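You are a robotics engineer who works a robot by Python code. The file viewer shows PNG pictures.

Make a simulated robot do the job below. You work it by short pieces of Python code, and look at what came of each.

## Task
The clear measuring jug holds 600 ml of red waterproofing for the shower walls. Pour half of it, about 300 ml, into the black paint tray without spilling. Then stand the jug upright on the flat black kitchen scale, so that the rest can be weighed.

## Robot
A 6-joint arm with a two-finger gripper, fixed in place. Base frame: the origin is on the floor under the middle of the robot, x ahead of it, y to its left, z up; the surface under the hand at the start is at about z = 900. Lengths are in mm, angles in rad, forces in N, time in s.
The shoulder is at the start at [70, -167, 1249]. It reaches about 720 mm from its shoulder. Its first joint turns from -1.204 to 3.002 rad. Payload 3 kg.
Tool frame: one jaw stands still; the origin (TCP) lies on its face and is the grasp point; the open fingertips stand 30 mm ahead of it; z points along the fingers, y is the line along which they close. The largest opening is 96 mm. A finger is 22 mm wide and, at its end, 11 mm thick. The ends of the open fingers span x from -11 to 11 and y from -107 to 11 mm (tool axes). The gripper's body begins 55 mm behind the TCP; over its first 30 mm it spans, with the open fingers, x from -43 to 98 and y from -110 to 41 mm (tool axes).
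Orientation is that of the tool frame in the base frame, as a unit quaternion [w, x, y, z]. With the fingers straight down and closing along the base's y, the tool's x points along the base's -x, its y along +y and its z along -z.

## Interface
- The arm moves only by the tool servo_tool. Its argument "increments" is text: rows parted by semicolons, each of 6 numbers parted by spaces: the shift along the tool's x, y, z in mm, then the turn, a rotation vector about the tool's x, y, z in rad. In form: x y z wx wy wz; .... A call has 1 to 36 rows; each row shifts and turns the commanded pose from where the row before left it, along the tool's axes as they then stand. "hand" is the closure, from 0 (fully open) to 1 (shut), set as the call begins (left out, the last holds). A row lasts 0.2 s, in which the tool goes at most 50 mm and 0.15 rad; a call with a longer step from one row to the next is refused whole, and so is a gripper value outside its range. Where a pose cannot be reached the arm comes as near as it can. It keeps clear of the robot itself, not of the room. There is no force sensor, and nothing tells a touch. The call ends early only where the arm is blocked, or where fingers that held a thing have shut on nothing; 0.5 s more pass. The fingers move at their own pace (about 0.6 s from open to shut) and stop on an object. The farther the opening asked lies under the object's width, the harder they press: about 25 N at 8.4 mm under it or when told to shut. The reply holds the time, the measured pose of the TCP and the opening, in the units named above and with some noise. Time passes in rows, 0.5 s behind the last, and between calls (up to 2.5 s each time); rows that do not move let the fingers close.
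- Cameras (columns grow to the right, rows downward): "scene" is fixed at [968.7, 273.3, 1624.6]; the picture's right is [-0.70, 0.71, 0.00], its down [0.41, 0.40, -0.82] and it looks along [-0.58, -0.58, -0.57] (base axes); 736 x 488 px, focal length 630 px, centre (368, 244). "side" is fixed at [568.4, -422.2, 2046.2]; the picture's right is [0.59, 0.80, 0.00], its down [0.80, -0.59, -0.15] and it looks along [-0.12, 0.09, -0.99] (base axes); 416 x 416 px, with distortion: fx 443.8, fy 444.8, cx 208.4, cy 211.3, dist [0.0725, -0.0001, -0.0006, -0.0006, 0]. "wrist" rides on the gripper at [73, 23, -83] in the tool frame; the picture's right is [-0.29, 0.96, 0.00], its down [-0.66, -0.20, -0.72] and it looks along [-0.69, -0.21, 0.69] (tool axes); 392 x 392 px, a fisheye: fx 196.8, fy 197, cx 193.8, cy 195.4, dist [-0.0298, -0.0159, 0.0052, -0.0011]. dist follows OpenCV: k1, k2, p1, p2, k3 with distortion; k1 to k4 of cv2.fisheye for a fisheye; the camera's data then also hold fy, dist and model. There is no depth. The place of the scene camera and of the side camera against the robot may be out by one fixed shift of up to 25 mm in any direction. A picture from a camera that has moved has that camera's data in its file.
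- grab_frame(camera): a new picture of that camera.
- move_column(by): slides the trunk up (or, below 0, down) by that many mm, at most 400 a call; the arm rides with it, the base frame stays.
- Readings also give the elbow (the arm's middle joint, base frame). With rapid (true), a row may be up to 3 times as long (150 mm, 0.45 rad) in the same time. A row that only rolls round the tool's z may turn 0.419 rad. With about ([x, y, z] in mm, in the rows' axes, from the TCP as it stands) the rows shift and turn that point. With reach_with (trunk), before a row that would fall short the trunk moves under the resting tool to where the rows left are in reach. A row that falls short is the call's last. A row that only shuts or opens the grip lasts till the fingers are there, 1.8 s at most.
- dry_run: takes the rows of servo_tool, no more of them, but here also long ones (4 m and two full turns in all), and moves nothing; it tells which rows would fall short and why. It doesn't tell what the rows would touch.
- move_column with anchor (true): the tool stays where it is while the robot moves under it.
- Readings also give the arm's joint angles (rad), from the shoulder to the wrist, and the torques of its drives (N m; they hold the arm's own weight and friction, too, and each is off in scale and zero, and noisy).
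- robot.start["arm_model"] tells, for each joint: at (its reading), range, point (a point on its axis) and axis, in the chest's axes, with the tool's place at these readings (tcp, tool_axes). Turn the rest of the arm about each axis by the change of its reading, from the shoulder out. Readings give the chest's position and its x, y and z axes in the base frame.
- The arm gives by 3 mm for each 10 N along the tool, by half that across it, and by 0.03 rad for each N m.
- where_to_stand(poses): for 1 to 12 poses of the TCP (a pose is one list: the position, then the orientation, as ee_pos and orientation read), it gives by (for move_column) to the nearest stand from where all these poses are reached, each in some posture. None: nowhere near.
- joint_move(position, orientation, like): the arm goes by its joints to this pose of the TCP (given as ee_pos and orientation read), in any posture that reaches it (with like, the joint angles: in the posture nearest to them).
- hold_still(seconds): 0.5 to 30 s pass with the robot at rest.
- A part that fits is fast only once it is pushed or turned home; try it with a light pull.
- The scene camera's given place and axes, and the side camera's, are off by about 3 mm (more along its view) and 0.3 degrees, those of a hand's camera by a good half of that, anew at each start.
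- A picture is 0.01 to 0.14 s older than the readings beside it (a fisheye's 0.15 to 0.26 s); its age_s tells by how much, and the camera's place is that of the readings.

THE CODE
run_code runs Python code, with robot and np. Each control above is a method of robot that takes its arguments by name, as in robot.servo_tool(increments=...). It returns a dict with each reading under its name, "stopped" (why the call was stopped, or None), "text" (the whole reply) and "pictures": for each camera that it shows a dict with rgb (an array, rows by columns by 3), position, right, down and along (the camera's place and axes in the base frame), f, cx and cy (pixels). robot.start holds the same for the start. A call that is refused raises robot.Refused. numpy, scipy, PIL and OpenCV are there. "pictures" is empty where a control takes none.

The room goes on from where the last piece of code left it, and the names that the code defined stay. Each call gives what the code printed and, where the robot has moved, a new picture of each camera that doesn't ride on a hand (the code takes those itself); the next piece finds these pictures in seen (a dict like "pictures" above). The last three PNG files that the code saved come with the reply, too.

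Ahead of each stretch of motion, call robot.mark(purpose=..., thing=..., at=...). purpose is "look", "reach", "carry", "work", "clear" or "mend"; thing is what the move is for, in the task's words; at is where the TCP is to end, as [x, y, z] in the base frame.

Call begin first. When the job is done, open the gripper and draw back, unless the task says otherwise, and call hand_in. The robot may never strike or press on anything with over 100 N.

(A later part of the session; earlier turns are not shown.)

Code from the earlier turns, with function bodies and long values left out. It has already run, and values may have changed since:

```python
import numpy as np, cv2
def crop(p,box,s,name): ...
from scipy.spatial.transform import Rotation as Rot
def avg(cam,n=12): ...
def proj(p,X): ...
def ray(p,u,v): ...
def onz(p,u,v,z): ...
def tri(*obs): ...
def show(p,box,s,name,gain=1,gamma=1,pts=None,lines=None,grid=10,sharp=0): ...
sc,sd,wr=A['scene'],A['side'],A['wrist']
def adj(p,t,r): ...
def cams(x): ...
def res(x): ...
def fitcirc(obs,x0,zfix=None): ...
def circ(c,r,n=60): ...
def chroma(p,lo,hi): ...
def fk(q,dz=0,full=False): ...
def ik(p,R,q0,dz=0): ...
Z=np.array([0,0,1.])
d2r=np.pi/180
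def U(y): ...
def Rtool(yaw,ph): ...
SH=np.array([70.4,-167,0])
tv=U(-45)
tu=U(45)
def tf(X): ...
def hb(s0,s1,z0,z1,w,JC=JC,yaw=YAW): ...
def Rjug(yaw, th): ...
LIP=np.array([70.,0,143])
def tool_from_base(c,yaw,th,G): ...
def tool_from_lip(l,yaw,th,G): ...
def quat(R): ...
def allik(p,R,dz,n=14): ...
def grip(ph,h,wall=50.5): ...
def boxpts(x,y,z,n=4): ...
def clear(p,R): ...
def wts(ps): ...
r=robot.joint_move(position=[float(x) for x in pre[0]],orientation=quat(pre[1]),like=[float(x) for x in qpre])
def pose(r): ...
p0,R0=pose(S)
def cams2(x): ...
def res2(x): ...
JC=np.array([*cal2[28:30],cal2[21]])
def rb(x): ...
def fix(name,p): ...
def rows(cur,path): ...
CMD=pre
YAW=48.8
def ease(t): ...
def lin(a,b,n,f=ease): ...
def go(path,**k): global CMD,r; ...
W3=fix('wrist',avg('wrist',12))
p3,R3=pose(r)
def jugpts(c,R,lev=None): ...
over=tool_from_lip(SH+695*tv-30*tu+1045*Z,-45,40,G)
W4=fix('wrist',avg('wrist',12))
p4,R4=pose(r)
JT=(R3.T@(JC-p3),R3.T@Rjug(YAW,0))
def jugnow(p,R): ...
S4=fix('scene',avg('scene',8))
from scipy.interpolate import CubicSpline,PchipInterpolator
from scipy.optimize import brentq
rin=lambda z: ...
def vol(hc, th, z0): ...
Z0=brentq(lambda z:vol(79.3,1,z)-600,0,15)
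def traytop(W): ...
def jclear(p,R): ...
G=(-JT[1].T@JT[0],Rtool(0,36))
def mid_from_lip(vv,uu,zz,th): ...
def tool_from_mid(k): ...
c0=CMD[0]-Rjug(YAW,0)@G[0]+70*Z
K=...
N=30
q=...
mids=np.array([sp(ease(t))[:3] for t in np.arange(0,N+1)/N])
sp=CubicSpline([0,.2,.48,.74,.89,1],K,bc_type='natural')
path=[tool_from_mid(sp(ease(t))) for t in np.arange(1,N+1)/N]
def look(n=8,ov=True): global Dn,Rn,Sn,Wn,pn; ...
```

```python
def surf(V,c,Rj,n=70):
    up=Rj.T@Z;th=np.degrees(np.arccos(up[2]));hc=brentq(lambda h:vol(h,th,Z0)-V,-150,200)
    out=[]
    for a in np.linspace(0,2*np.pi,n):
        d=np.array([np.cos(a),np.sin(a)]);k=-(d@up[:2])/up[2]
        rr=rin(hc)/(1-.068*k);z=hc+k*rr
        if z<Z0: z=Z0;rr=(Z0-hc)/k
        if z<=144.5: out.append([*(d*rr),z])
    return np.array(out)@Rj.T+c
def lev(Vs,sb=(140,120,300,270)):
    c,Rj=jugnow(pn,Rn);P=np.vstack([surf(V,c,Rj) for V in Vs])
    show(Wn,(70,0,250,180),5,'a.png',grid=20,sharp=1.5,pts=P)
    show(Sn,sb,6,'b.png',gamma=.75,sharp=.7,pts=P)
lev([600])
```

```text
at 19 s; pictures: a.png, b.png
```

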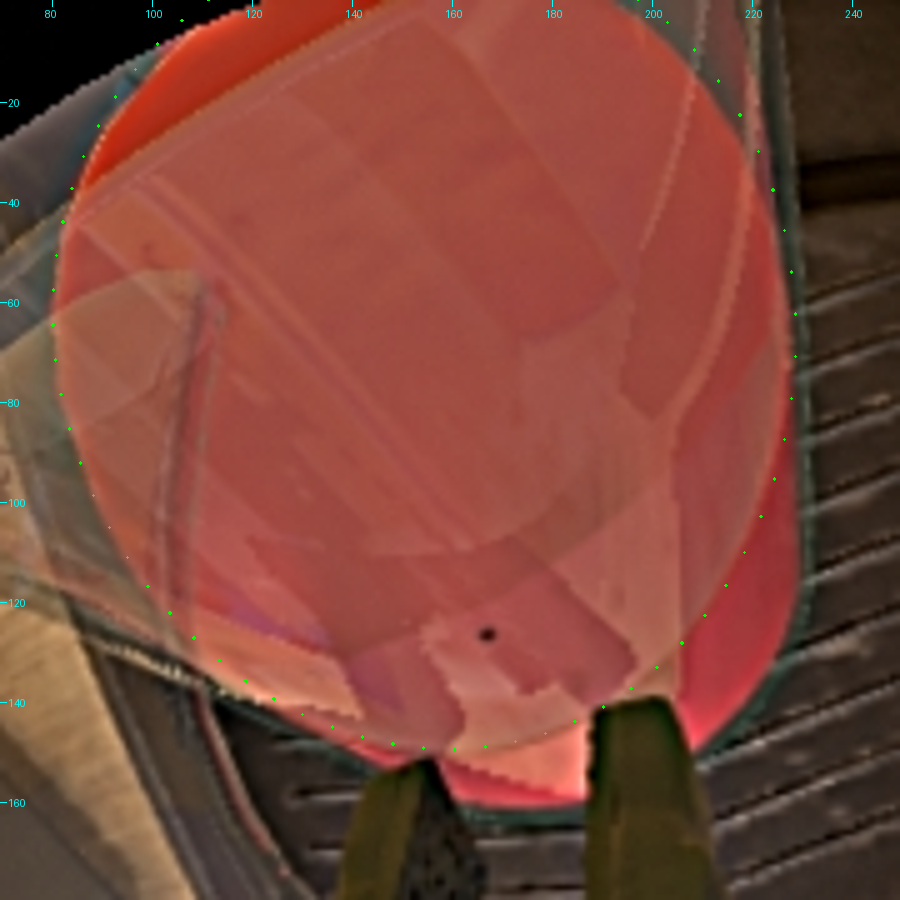

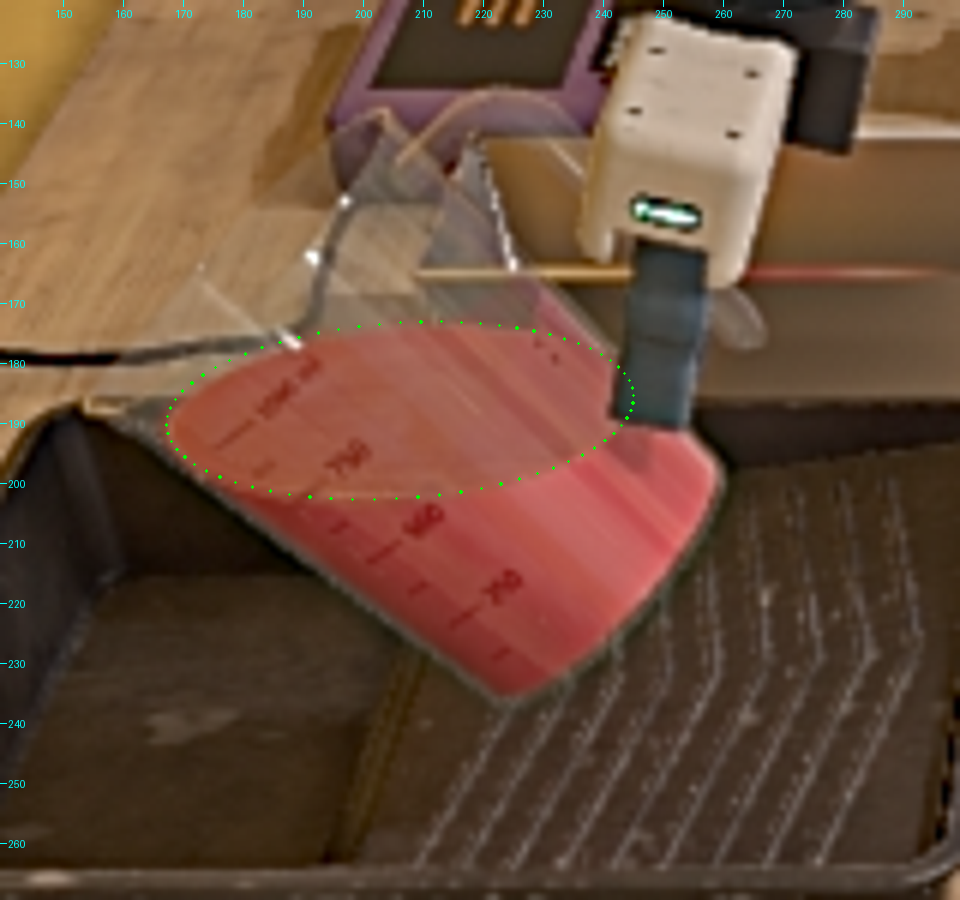

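```python
TH=[38,44,48,52,56,60,64];fv=PchipInterpolator(TH,[698,692,685,675,659,639,617]);fz=PchipInterpolator(TH,[1056,1041,1032,1023,1015,1009,1004])
def pp(th):return tool_from_lip(SH+float(fv(th))*tv-30*tu+float(fz(th))*Z,-45,th,G)
print([round(jclear(*pp(t))) for t in TH])
robot.mark(purpose='work',thing='pour half of the red waterproofing into the black paint tray',at=[float(x) for x in pp(56)[0]])
N=22
path=[pp(38+14*np.sin(t*np.pi/2)) for t in np.arange(1,N+1)/N]
d=robot.dry_run(increments=rows(CMD,path+[pp(56),pp(60)]))['text'];print(d)
assert 'every row is in reach' in d
go(path);look(4)
lev([400,500])
```

```text
[22, 16, 14, 11, 10, 10, 11]
every row is in reach
t 23.8 stopped None pos [ 404.1 -558.1 1089. ] err(tool) [ 1.8 -0.1 -0.5] rot err [ 0.015 -0.024 -0.001] grip 21.4 q [0.874, 1.061, 0.0, 0.648, -2.517, 1.77, -0.007] chest [2.4, -5.7, 1308.2]
tilt 53.27 lip [ 675.3  -28.5 1020. ]
at 24 s; pictures: scene, side, c.png, a.png, b.png
```

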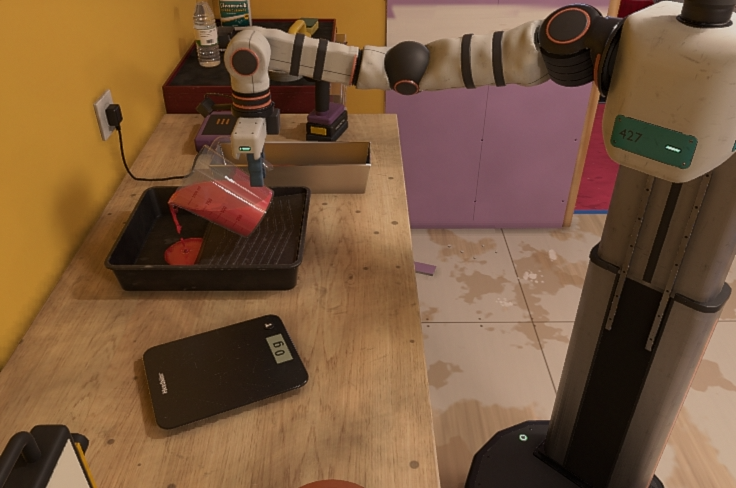

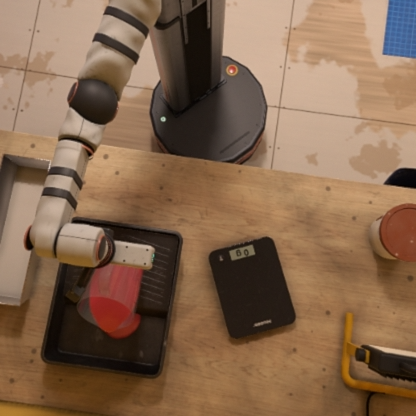

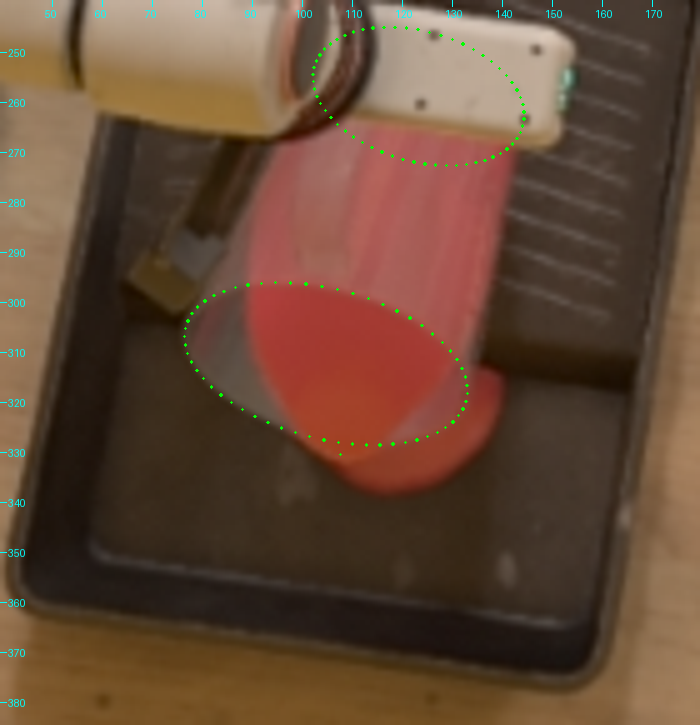

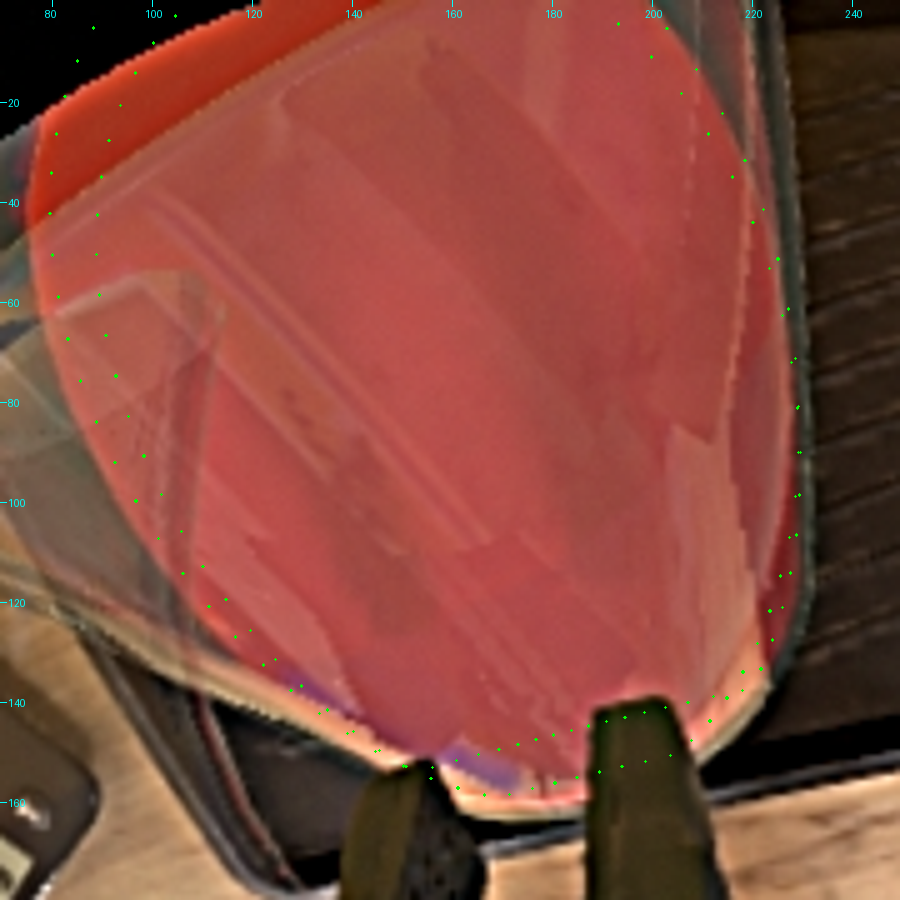

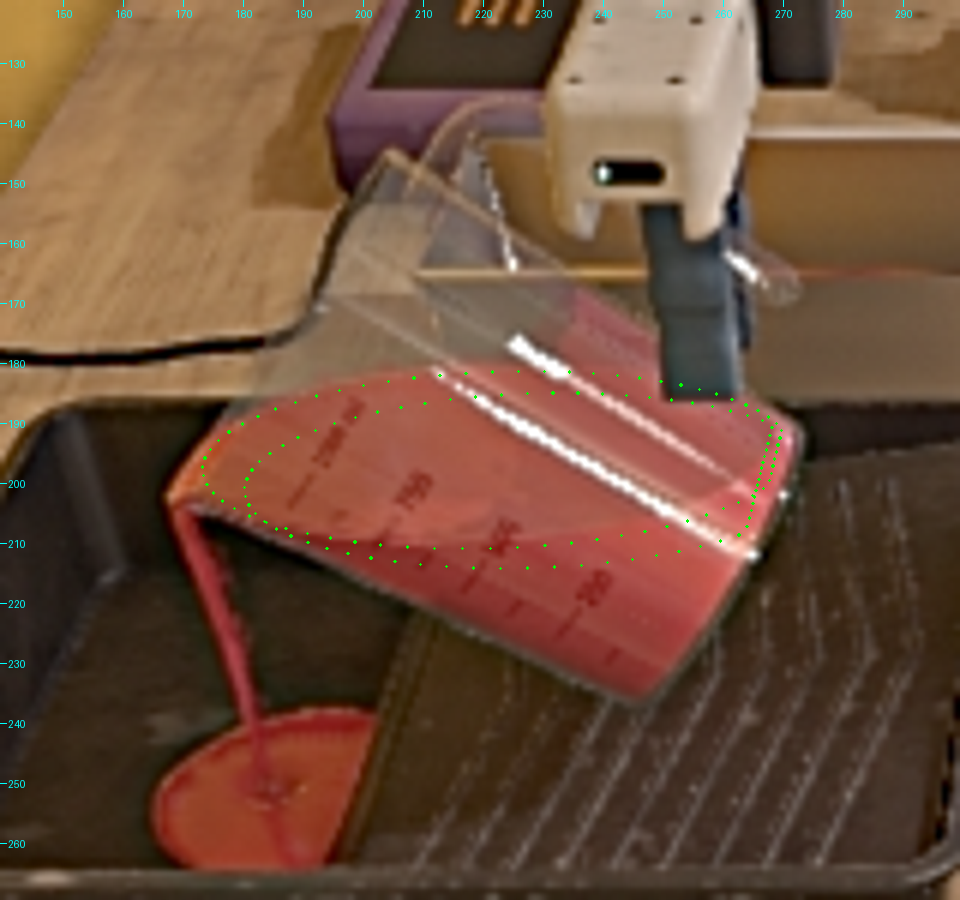

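```python
from scipy.ndimage import map_coordinates
def edgepts(hc,c,Rj,angs):
    up=Rj.T@Z;d=np.c_[np.cos(angs),np.sin(angs)];k=-(d@up[:2])/up[2];rr=rin(hc)/(1-.068*k);z=hc+k*rr
    return np.c_[d*rr[:,None],z]@Rj.T+c,(z>Z0+3)&(z<138)
def estV(P,p,R,a0,a1,verbose=False):
    c,Rj=jugnow(p,R);th=np.degrees(np.arccos(Rj[2,2]))
    a=np.asarray(P['rgb'],float);red=cv2.GaussianBlur((a[...,0]-a[...,1])/(a.sum(2)+20),(0,0),.7)
    angs=np.radians(np.linspace(a0,a1,40));H=np.arange(20,90,.25);vals=[];oks=[]
    for h in H:
        W,ok=edgepts(h,c,Rj,angs);uv=proj(P,W);ok&=(uv[:,1]>2)
        vals.append(map_coordinates(red,[uv[:,1],uv[:,0]],order=1));oks.append(ok)
    vals=np.array(vals);oks=np.array(oks);k=6
    m=oks[:-2*k]&oks[2*k:];sc_=((vals[:-2*k]-vals[2*k:])*m).sum(1)/np.maximum(m.sum(1),10)
    i=np.argmax(sc_);h=H[k+i]
    return round(vol(h,th,Z0)),round(float(sc_[i]),3)
def readV(n=3):
    global Wn,Sn,Dn,pn,Rn
    rr=[robot.grab_frame(camera='scene') for i in range(n)]
    Wn,Sn,Dn=[fix(c,avg(c,n)) for c in('wrist','scene','side')]
    if 'ee_pos' in rr[0]:
        pn=np.mean([pose(x)[0] for x in rr],0);Rn=Rot.from_matrix([pose(x)[1] for x in rr]).mean().as_matrix()
    else: pn,Rn=pose(r)
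    return rr[0].get('t'),allV()
def allV():return round(float(np.degrees(np.arccos(jugnow(pn,Rn)[1][2,2]))),2),estV(Wn,pn,Rn,62,105),estV(Sn,pn,Rn,-80,-35),estV(Dn,pn,Rn,-70,-35)
print(23.8,allV())
print(readV());lev([allV()[1][0]])
```

```text
23.8 (53.27, (568, 0.046), (527, 0.042), (562, 0.062))
(None, (53.27, (519, 0.038), (491, 0.033), (560, 0.049)))
at 27 s; pictures: a.png, b.png
```

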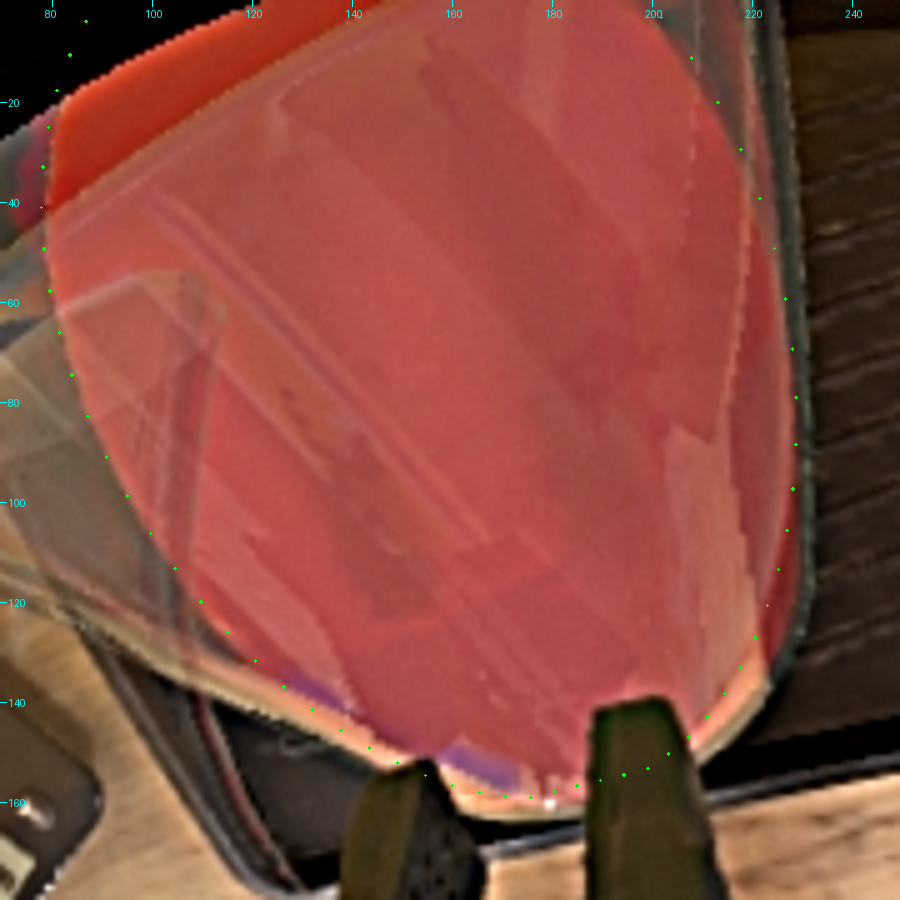

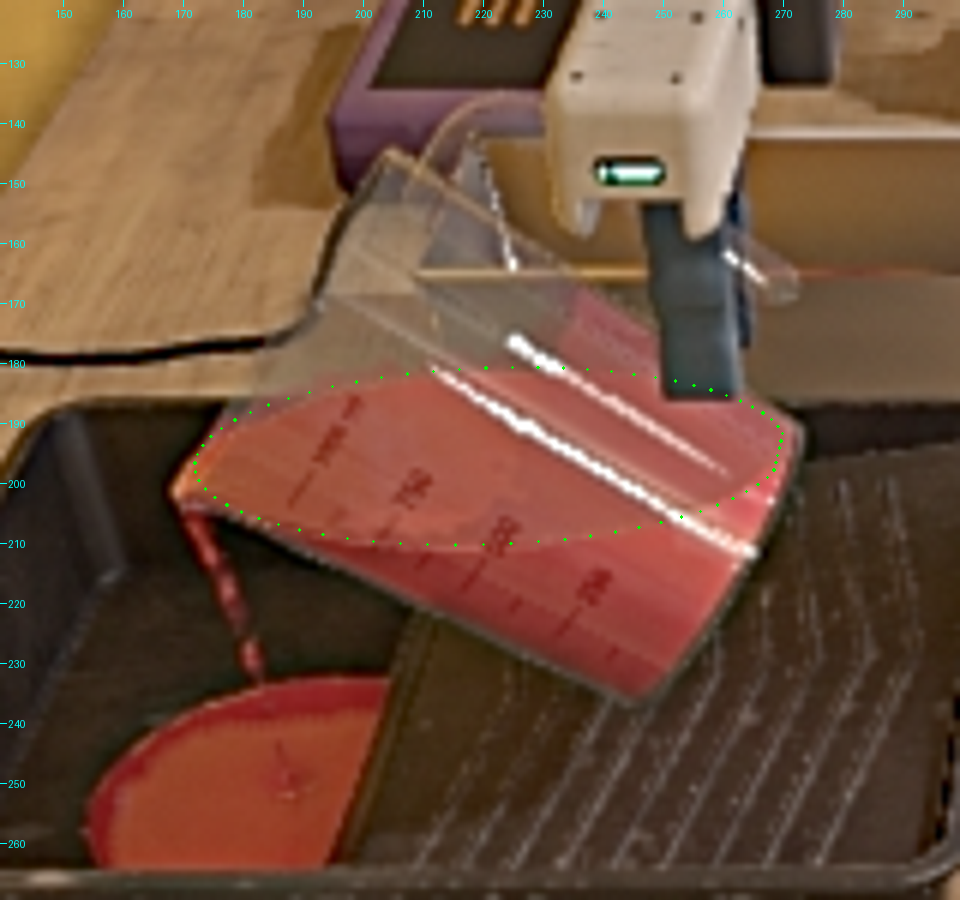

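```python
Cm=lambda P:np.c_[P['right'],P['down'],P['along']]
wf=fix('wrist',wr);RC=R0.T@Cm(wf);PC=R0.T@(wf['position']-p0);print(PC)
def toolof(P):
    R=Rot.from_matrix(Cm(P)@RC.T).as_matrix();return P['position']-R@PC,R
print(toolof(W3)[0]-p3,toolof(Wn)[0]-pn)
pa,Ra=toolof(W3);JT=(Ra.T@(JC-pa),Ra.T@Rjug(YAW,0))
LOG=[]
def readV(n=4):
    global Wn,Sn,Dn,pn,Rn
    Wn,Sn,Dn=[fix(c,avg(c,n)) for c in('wrist','scene','side')];pn,Rn=toolof(Wn);LOG.append((r['t'],Wn,Sn,Dn));return allV()
print('land',tf(onz(Sn,187,252,906)));print(readV())
def pq(th,vv):return tool_from_lip(SH+vv*tv-30*tu+float(fz(th))*Z,-45,th,G)
for vv in(643,647,651):print(vv,robot.dry_run(increments=rows(CMD,[pp(56),pq(60,vv)]))['text'])
go([pp(52+4.2*t) for t in np.arange(1,11)/10])
print(readV());lev([allV()[1][0]])
```

```text
[ 73.624  24.043 -82.746]
[1.155 0.693 1.929] [ 0.815 -0.148  0.375]
land [661.8 -26.8 906. ]
(53.23, (478, 0.039), (476, 0.031), (588, 0.036))
643 every row is in reach
647 every row is in reach
651 every row is in reach
t 32.0 stopped None pos [ 395.5 -550.  1090.8] err(tool) [1.7 0.3 1.1] rot err [ 0.027 -0.022 -0.002] grip 21.4 q [0.897, 1.061, 0.0, 0.63, -2.527, 1.841, -0.017] chest [1.9, -5.5, 1308.2]
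(57.31, (464, 0.033), (458, 0.034), (488, 0.038))
at 32 s; pictures: scene, side, a.png, b.png
```

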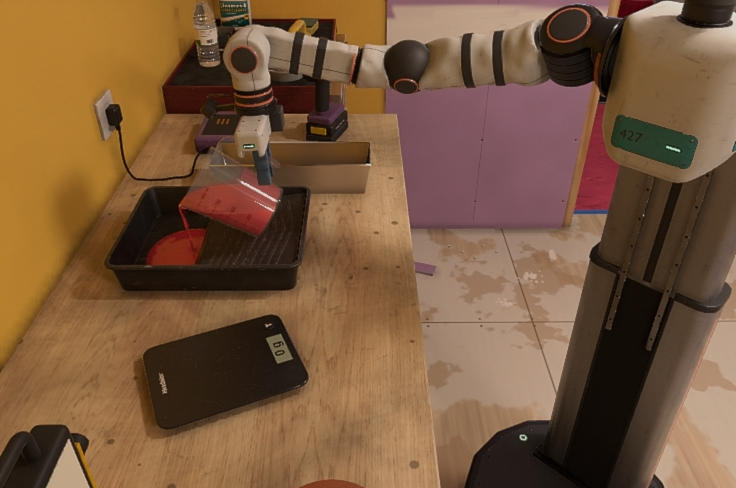

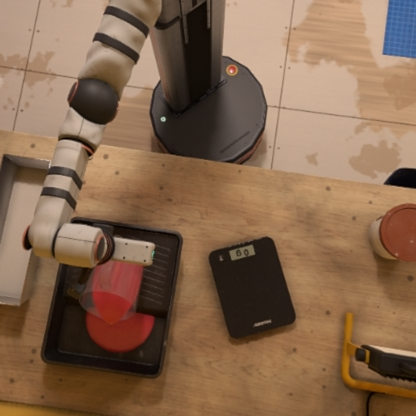

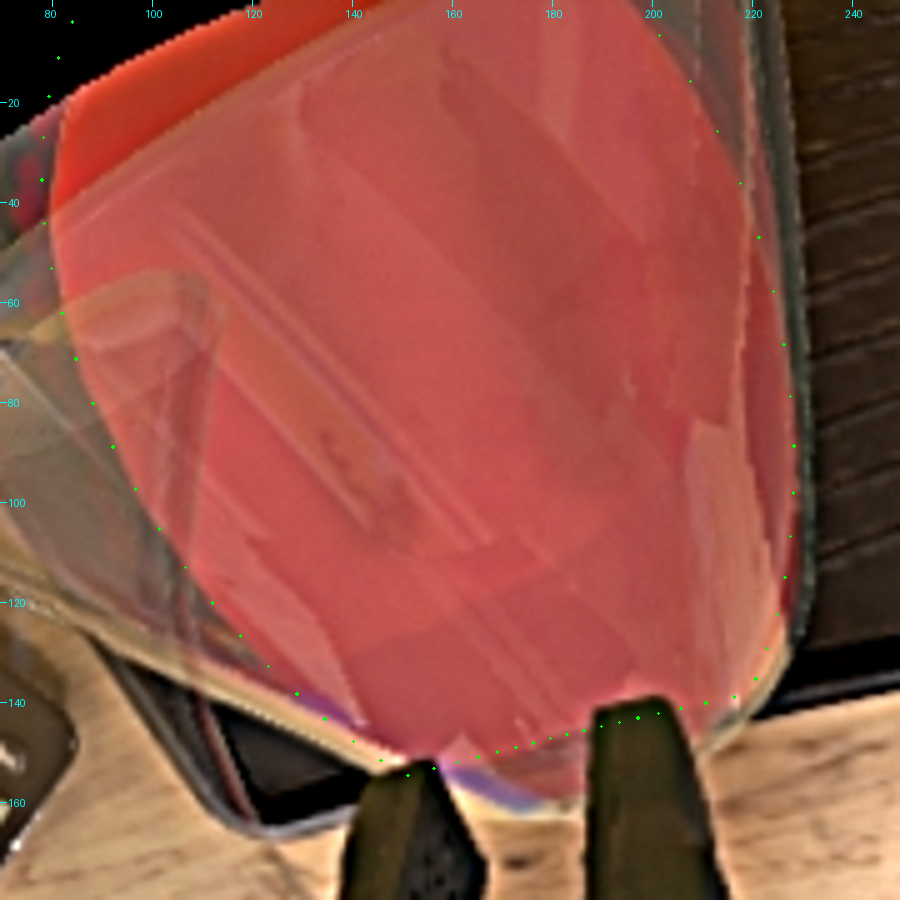

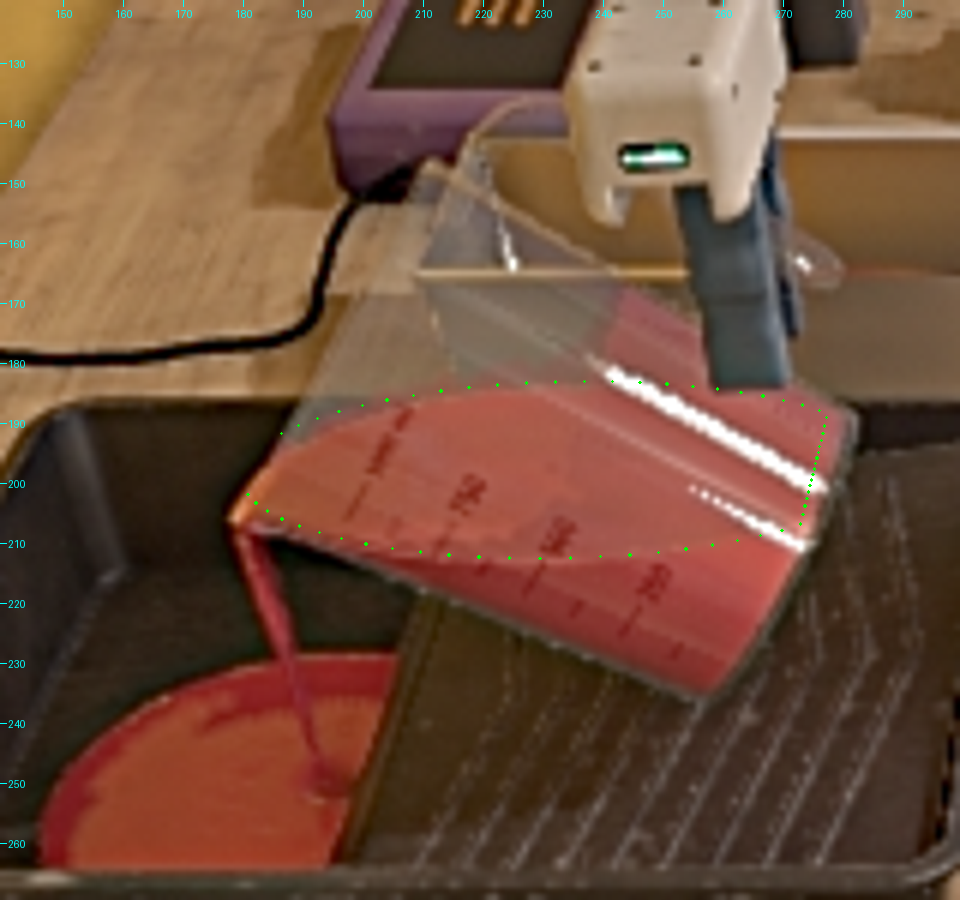

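```python
print(readV(3))
v0=float(fv(56.2))
path=[pq(56.2+3.6*t,v0+(652-v0)*t) for t in np.arange(1,13)/12]
d=robot.dry_run(increments=rows(CMD,path))['text'];print(d)
assert 'every row is in reach' in d
go(path);v=readV(3);print(r['t'],v)
for i in range(5):
    if min(v[1][0],v[2][0])<=352:break
    r=robot.hold_still(seconds=0.7);v=readV(3);print(r['t'],v)
lev([(v[1][0]+v[2][0])/2])
```

```text
(57.12, (411, 0.032), (407, 0.03), (485, 0.03))
every row is in reach
t 37.9 stopped None pos [ 395.  -549.6 1097.8] err(tool) [ 1.8  0.3 -1.6] rot err [ 0.018 -0.017  0.001] grip 21.4 q [1.07, 1.021, 0.0, 0.476, -2.707, 1.868, -0.091] chest [1.8, -5.8, 1307.4]
37.9 (60.71, (378, 0.029), (368, 0.026), (465, 0.026))
38.8 (60.68, (368, 0.029), (351, 0.025), (472, 0.024))
at 39 s; pictures: scene, side, a.png, b.png
```

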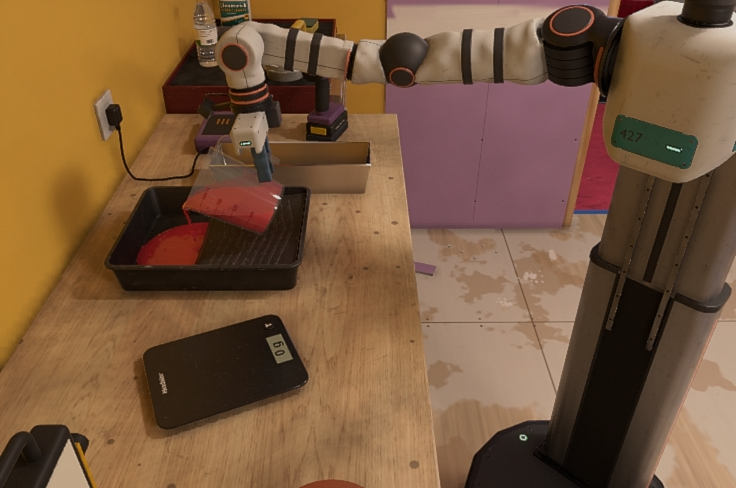

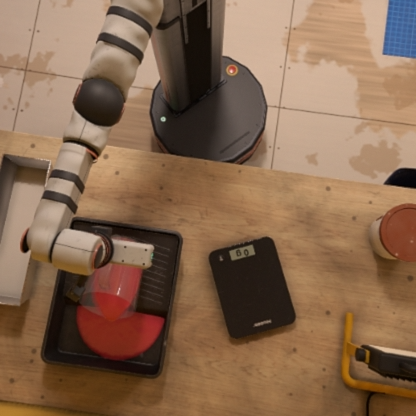

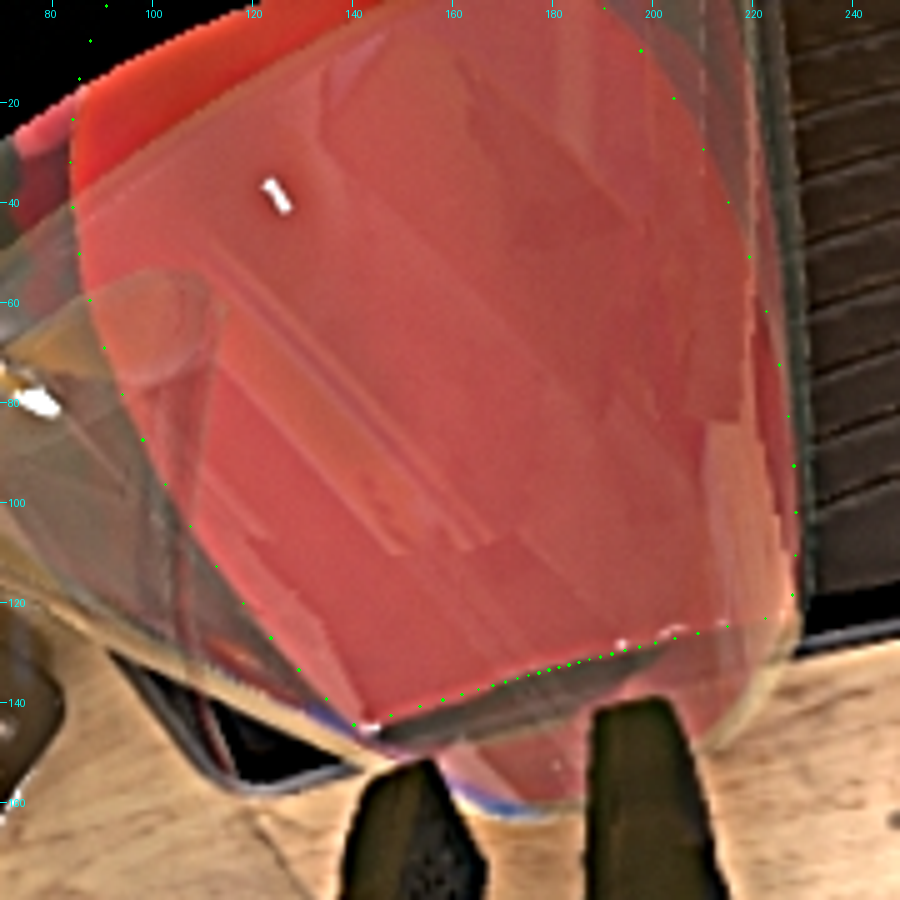

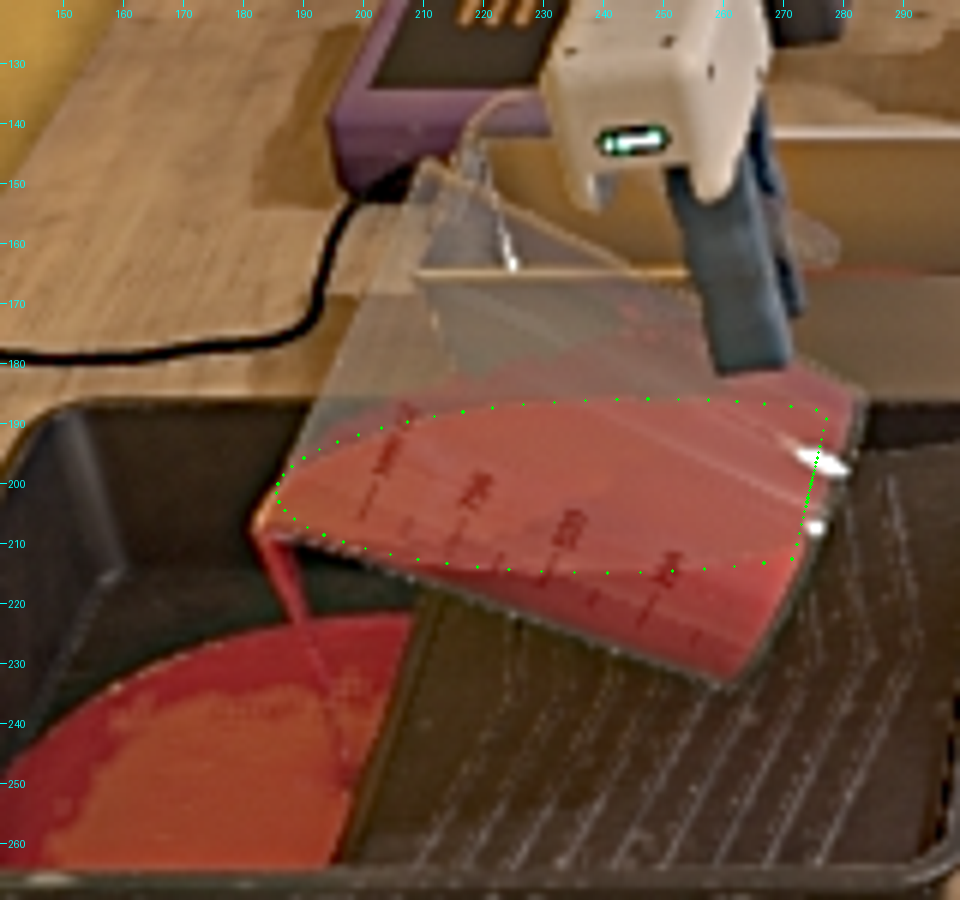

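```python
v=readV(3);print(v)
for i in range(14):
    m=(v[1][0]+v[2][0])/2 if abs(v[1][0]-v[2][0])<28 else v[1][0]-8
    if m<=304:break
    r=robot.hold_still(seconds=float(np.clip((m-303)/10,.5,1.8)));v=readV(3);print(r['t'],v)
N=9
path=[]
for t in np.arange(1,N+1)/N:
    th=59.8-(59.8-42)*ease(t);path.append(pq(th,float(np.interp(th,[42,52,59.8],[690,672,652]))))
go(path);v=readV(6);print(v)
lev([300])
```

```text
(60.65, (333, 0.029), (328, 0.023), (489, 0.02))
43.5 (60.63, (323, 0.029), (318, 0.022), (459, 0.022))
45.6 (60.62, (313, 0.03), (299, 0.025), (439, 0.022))
46.3 (60.62, (313, 0.03), (295, 0.026), (439, 0.021))
t 48.7 stopped None pos [ 407.1 -561.7 1082.1] err(tool) [ 0.4  0.3 -0.3] rot err [ 0.008 -0.005  0.004] grip 21.4 q [0.525, 1.18, 0.0, 0.92, -2.217, 1.566, 0.175] chest [1.4, -5.7, 1307.4]
(42.27, (312, 0.044), (292, 0.038), (324, 0.022))
at 49 s; pictures: scene, side, a.png, b.png
```

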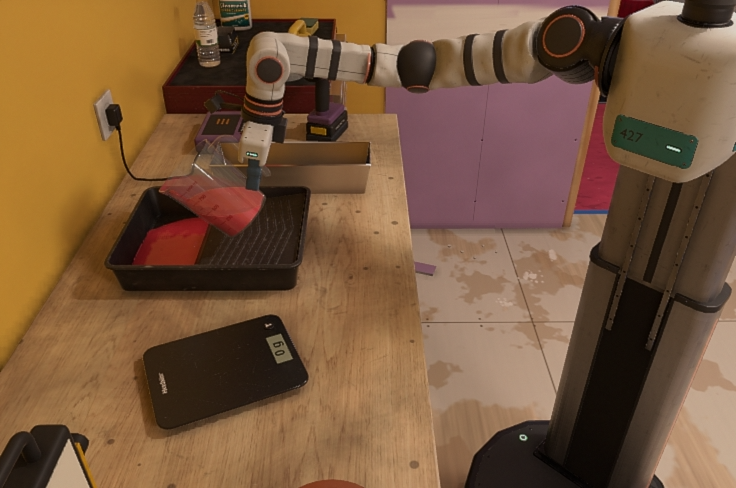

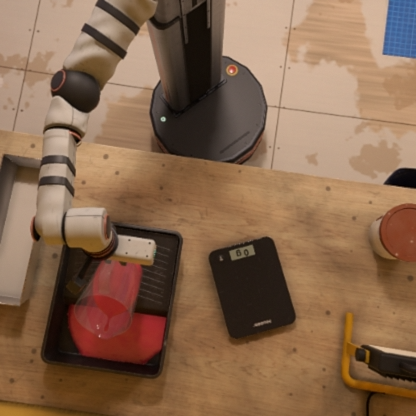

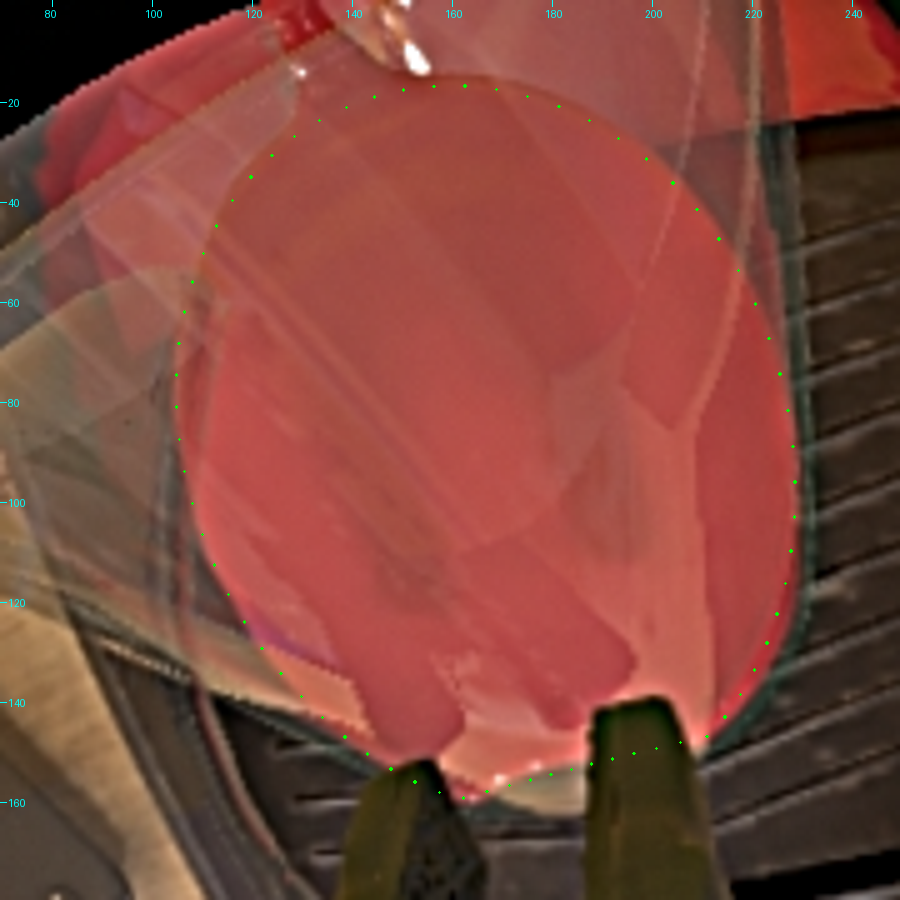

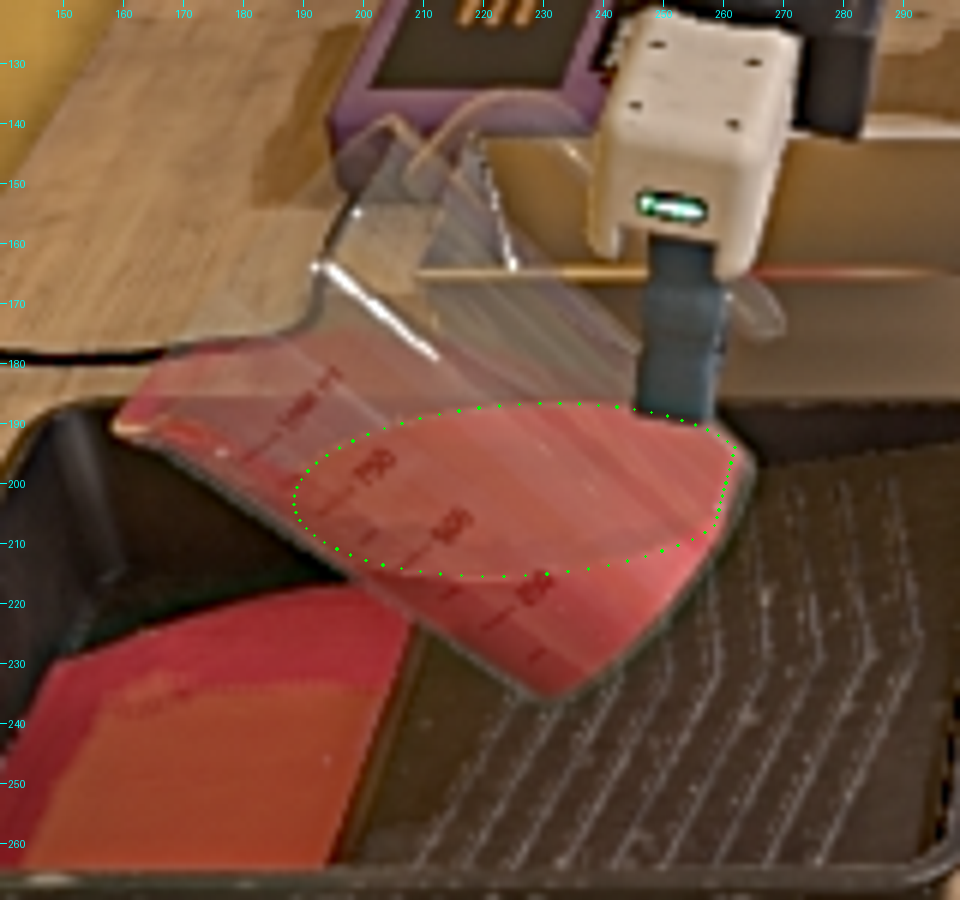

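```python
print(readV(4))
cs=np.array([onz(Dn,*q,917.7) for q in[(206.5,251.5),(271.5,234.5),(297,321.5),(230,340)]]);ctr=cs.mean(0);ax=(cs[2]+cs[3]-cs[0]-cs[1]);ax/=np.linalg.norm(ax)
PL=ctr+7*ax;print(cs.round(),PL)
G2=(-JT[1].T@JT[0],JT[1].T);print(G2[0],G[0],Rot.from_matrix(G2[1].T@G[1]).as_rotvec())
YP=-3
place=tool_from_base(PL,YP,0,G)
robot.mark(purpose='carry',thing='jug onto the flat black kitchen scale',at=[float(x) for x in place[0]])
K=np.array([[*mid_from_lip(690,-30,float(fz(42)),42),-45,42],[*mid_from_lip(708,-22,1090,26),-44,26],[*mid_from_lip(720,35,1130,9),-38,9],[606,-490,1072,-22,0],[645,-378,1052,-7,0],[PL[0]-1,PL[1]-2,1020,YP,0],[PL[0],PL[1],PL[2]+70+7,YP,0]])
sp=PchipInterpolator([0,.16,.36,.58,.79,.91,1],K)
N=28
path=[tool_from_mid(sp(ease(t))) for t in np.arange(1,N+1)/N]
q=np.array(r['joint angles'])
for t,(p,R) in zip(np.arange(1,N+1)/N,path):
    q,e=ik(p,R,q,58);print(sp(ease(t)).round(),q.round(2),round(e,1),round(jclear(p,R)))
d=robot.dry_run(increments=rows(CMD,path))['text'];print(d)
show(Sn,(100,150,320,295),4,'a.png',gamma=.75)
```

```text
(42.15, (312, 0.045), (296, 0.043), (330, 0.02))
[[ 514. -386.  918.]
 [ 577. -230.  918.]
 [ 780. -310.  918.]
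 [ 718. -466.  918.]] [ 653.598 -350.585  917.7  ]
[-81.45  -11.097  55.766] [-82.733 -10.684  53.837] [-0.003  0.002 -0.003]
[ 466. -605. 1039.  -45.   42.] [ 0.54  1.17  0.    0.9  -2.24  1.55  0.16] 0.0 17
[ 467. -607. 1040.  -45.   40.] [ 0.51  1.18  0.    0.92 -2.22  1.53  0.17] 0.0 19
[ 469. -609. 1042.  -45.   39.] [ 0.46  1.2   0.    0.95 -2.18  1.48  0.2 ] 0.0 21
[ 471. -611. 1045.  -45.   36.] [ 0.4   1.23  0.    0.99 -2.13  1.42  0.23] 0.0 25
[ 475. -614. 1048.  -45.   33.] [ 0.32  1.26  0.    1.03 -2.09  1.35  0.27] 0.0 29
[ 481. -615. 1051.  -44.   30.] [ 0.24  1.3   0.    1.08 -2.05  1.26  0.31] 0.0 34
[ 488. -616. 1055.  -44.   26.] [ 0.17  1.33  0.    1.12 -2.03  1.16  0.36] 0.0 39
[ 497. -615. 1058.  -43.   22.] [ 0.12  1.34  0.    1.16 -2.04  1.07  0.41] 0.0 48
[ 510. -611. 1062.  -42.   18.] [ 0.1   1.33  0.    1.2  -2.09  1.    0.45] 0.0 57
[ 526. -605. 1066.  -41.   14.] [ 0.11  1.29  0.    1.22 -2.17  0.93  0.47] 0.0 63
[ 542. -598. 1068.  -39.   10.] [ 0.13  1.24  0.    1.23 -2.25  0.88  0.47] 0.0 30
[ 557. -586. 1070.  -36.    7.] [ 0.15  1.19  0.    1.24 -2.3   0.83  0.45] 0.0 30
[ 572. -563. 1071.  -33.    4.] [ 0.14  1.16  0.    1.28 -2.34  0.77  0.44] 0.0 33
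[ 586. -534. 1071.  -28.    2.] [ 0.14  1.12  0.    1.32 -2.37  0.73  0.41] 0.0 36
[ 600. -504. 1072.  -24.    0.] [ 0.15  1.07  0.    1.35 -2.37  0.7   0.35] 0.0 37
[ 612. -476. 1072.  -20.    0.] [ 0.18  1.02  0.    1.36 -2.36  0.71  0.26] 0.0 100
[ 623. -445. 1068.  -16.    0.] [ 0.21  0.96  0.    1.37 -2.35  0.72  0.17] 0.0 96
[ 633. -415. 1063.  -12.    0.] [ 0.23  0.89  0.    1.37 -2.34  0.73  0.08] 0.0 91
[ 641. -390. 1057.   -9.    0.] [ 0.25  0.83  0.    1.36 -2.34  0.74 -0.01] 0.0 85
[ 646. -375. 1050.   -6.    0.] [ 0.26  0.79  0.    1.34 -2.32  0.73 -0.08] 0.0 78
[ 649. -363. 1040.   -5.    0.] [ 0.27  0.75  0.    1.31 -2.3   0.71 -0.15] 0.0 68
[ 652. -355. 1028.   -3.    0.] [ 0.27  0.71  0.    1.27 -2.28  0.68 -0.22] 0.0 56
[ 653. -352. 1018.   -3.    0.] [ 0.28  0.69  0.    1.24 -2.27  0.66 -0.26] 0.0 46
[ 653. -351. 1010.   -3.    0.] [ 0.28  0.67  0.    1.21 -2.27  0.64 -0.29] 0.0 38
[ 653. -351. 1004.   -3.    0.] [ 0.28  0.66  0.    1.19 -2.26  0.62 -0.31] 0.0 32
[ 654. -351.  999.   -3.    0.] [ 0.28  0.65  0.    1.17 -2.26  0.61 -0.33] 0.0 27
[ 654. -351.  996.   -3.    0.] [ 0.28  0.64  0.    1.16 -2.25  0.6  -0.34] 0.0 24
[ 654. -351.  995.   -3.    0.] [ 0.28  0.64  0.    1.16 -2.25  0.59 -0.35] 0.0 23
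every row is in reach
at 51 s; pictures: scene, side, a.png
```

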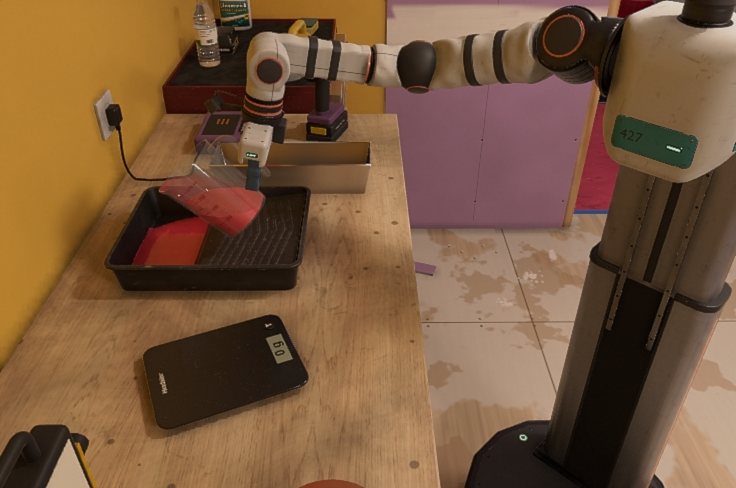

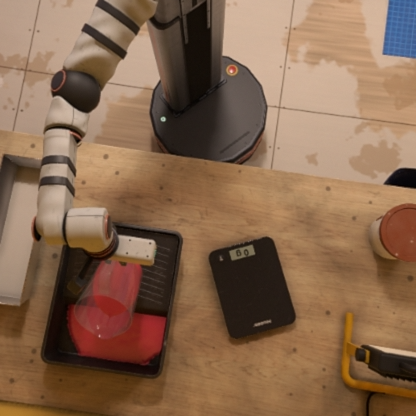

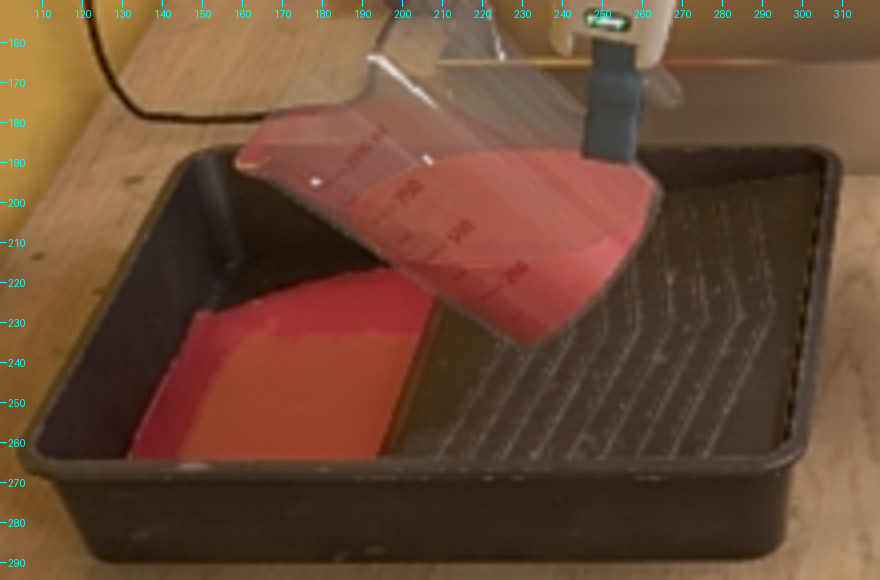

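```python
go(path);print(r['joint torques']);readV(8)
c,Rj=jugnow(pn,Rn);print('base',c,'up',Rj[:,2])
P=np.vstack([surf(300,c,Rj),jugpts(c,Rj)])
show(Wn,(60,0,300,270),4,'a.png',grid=20,sharp=.7,pts=P)
show(Sn,(130,230,330,440),5,'b.png',gamma=.75,pts=P)
```

```text
t 56.7 stopped None pos [ 569.6 -356.4  977.2] err(tool) [-1.6 -0.5  0.1] rot err [-0.004 -0.004  0.002] grip 21.4 q [0.269, 0.644, 0.0, 1.185, -2.279, 0.607, -0.307] chest [2.8, -3.1, 1307.9]
[13.05, 8.49, 0.06, 6.8, 1.73, -1.73, 0.28]
base [ 652.624 -349.655  923.624] up [0.002 0.003 1.   ]
at 57 s; pictures: scene, side, a.png, b.png
```

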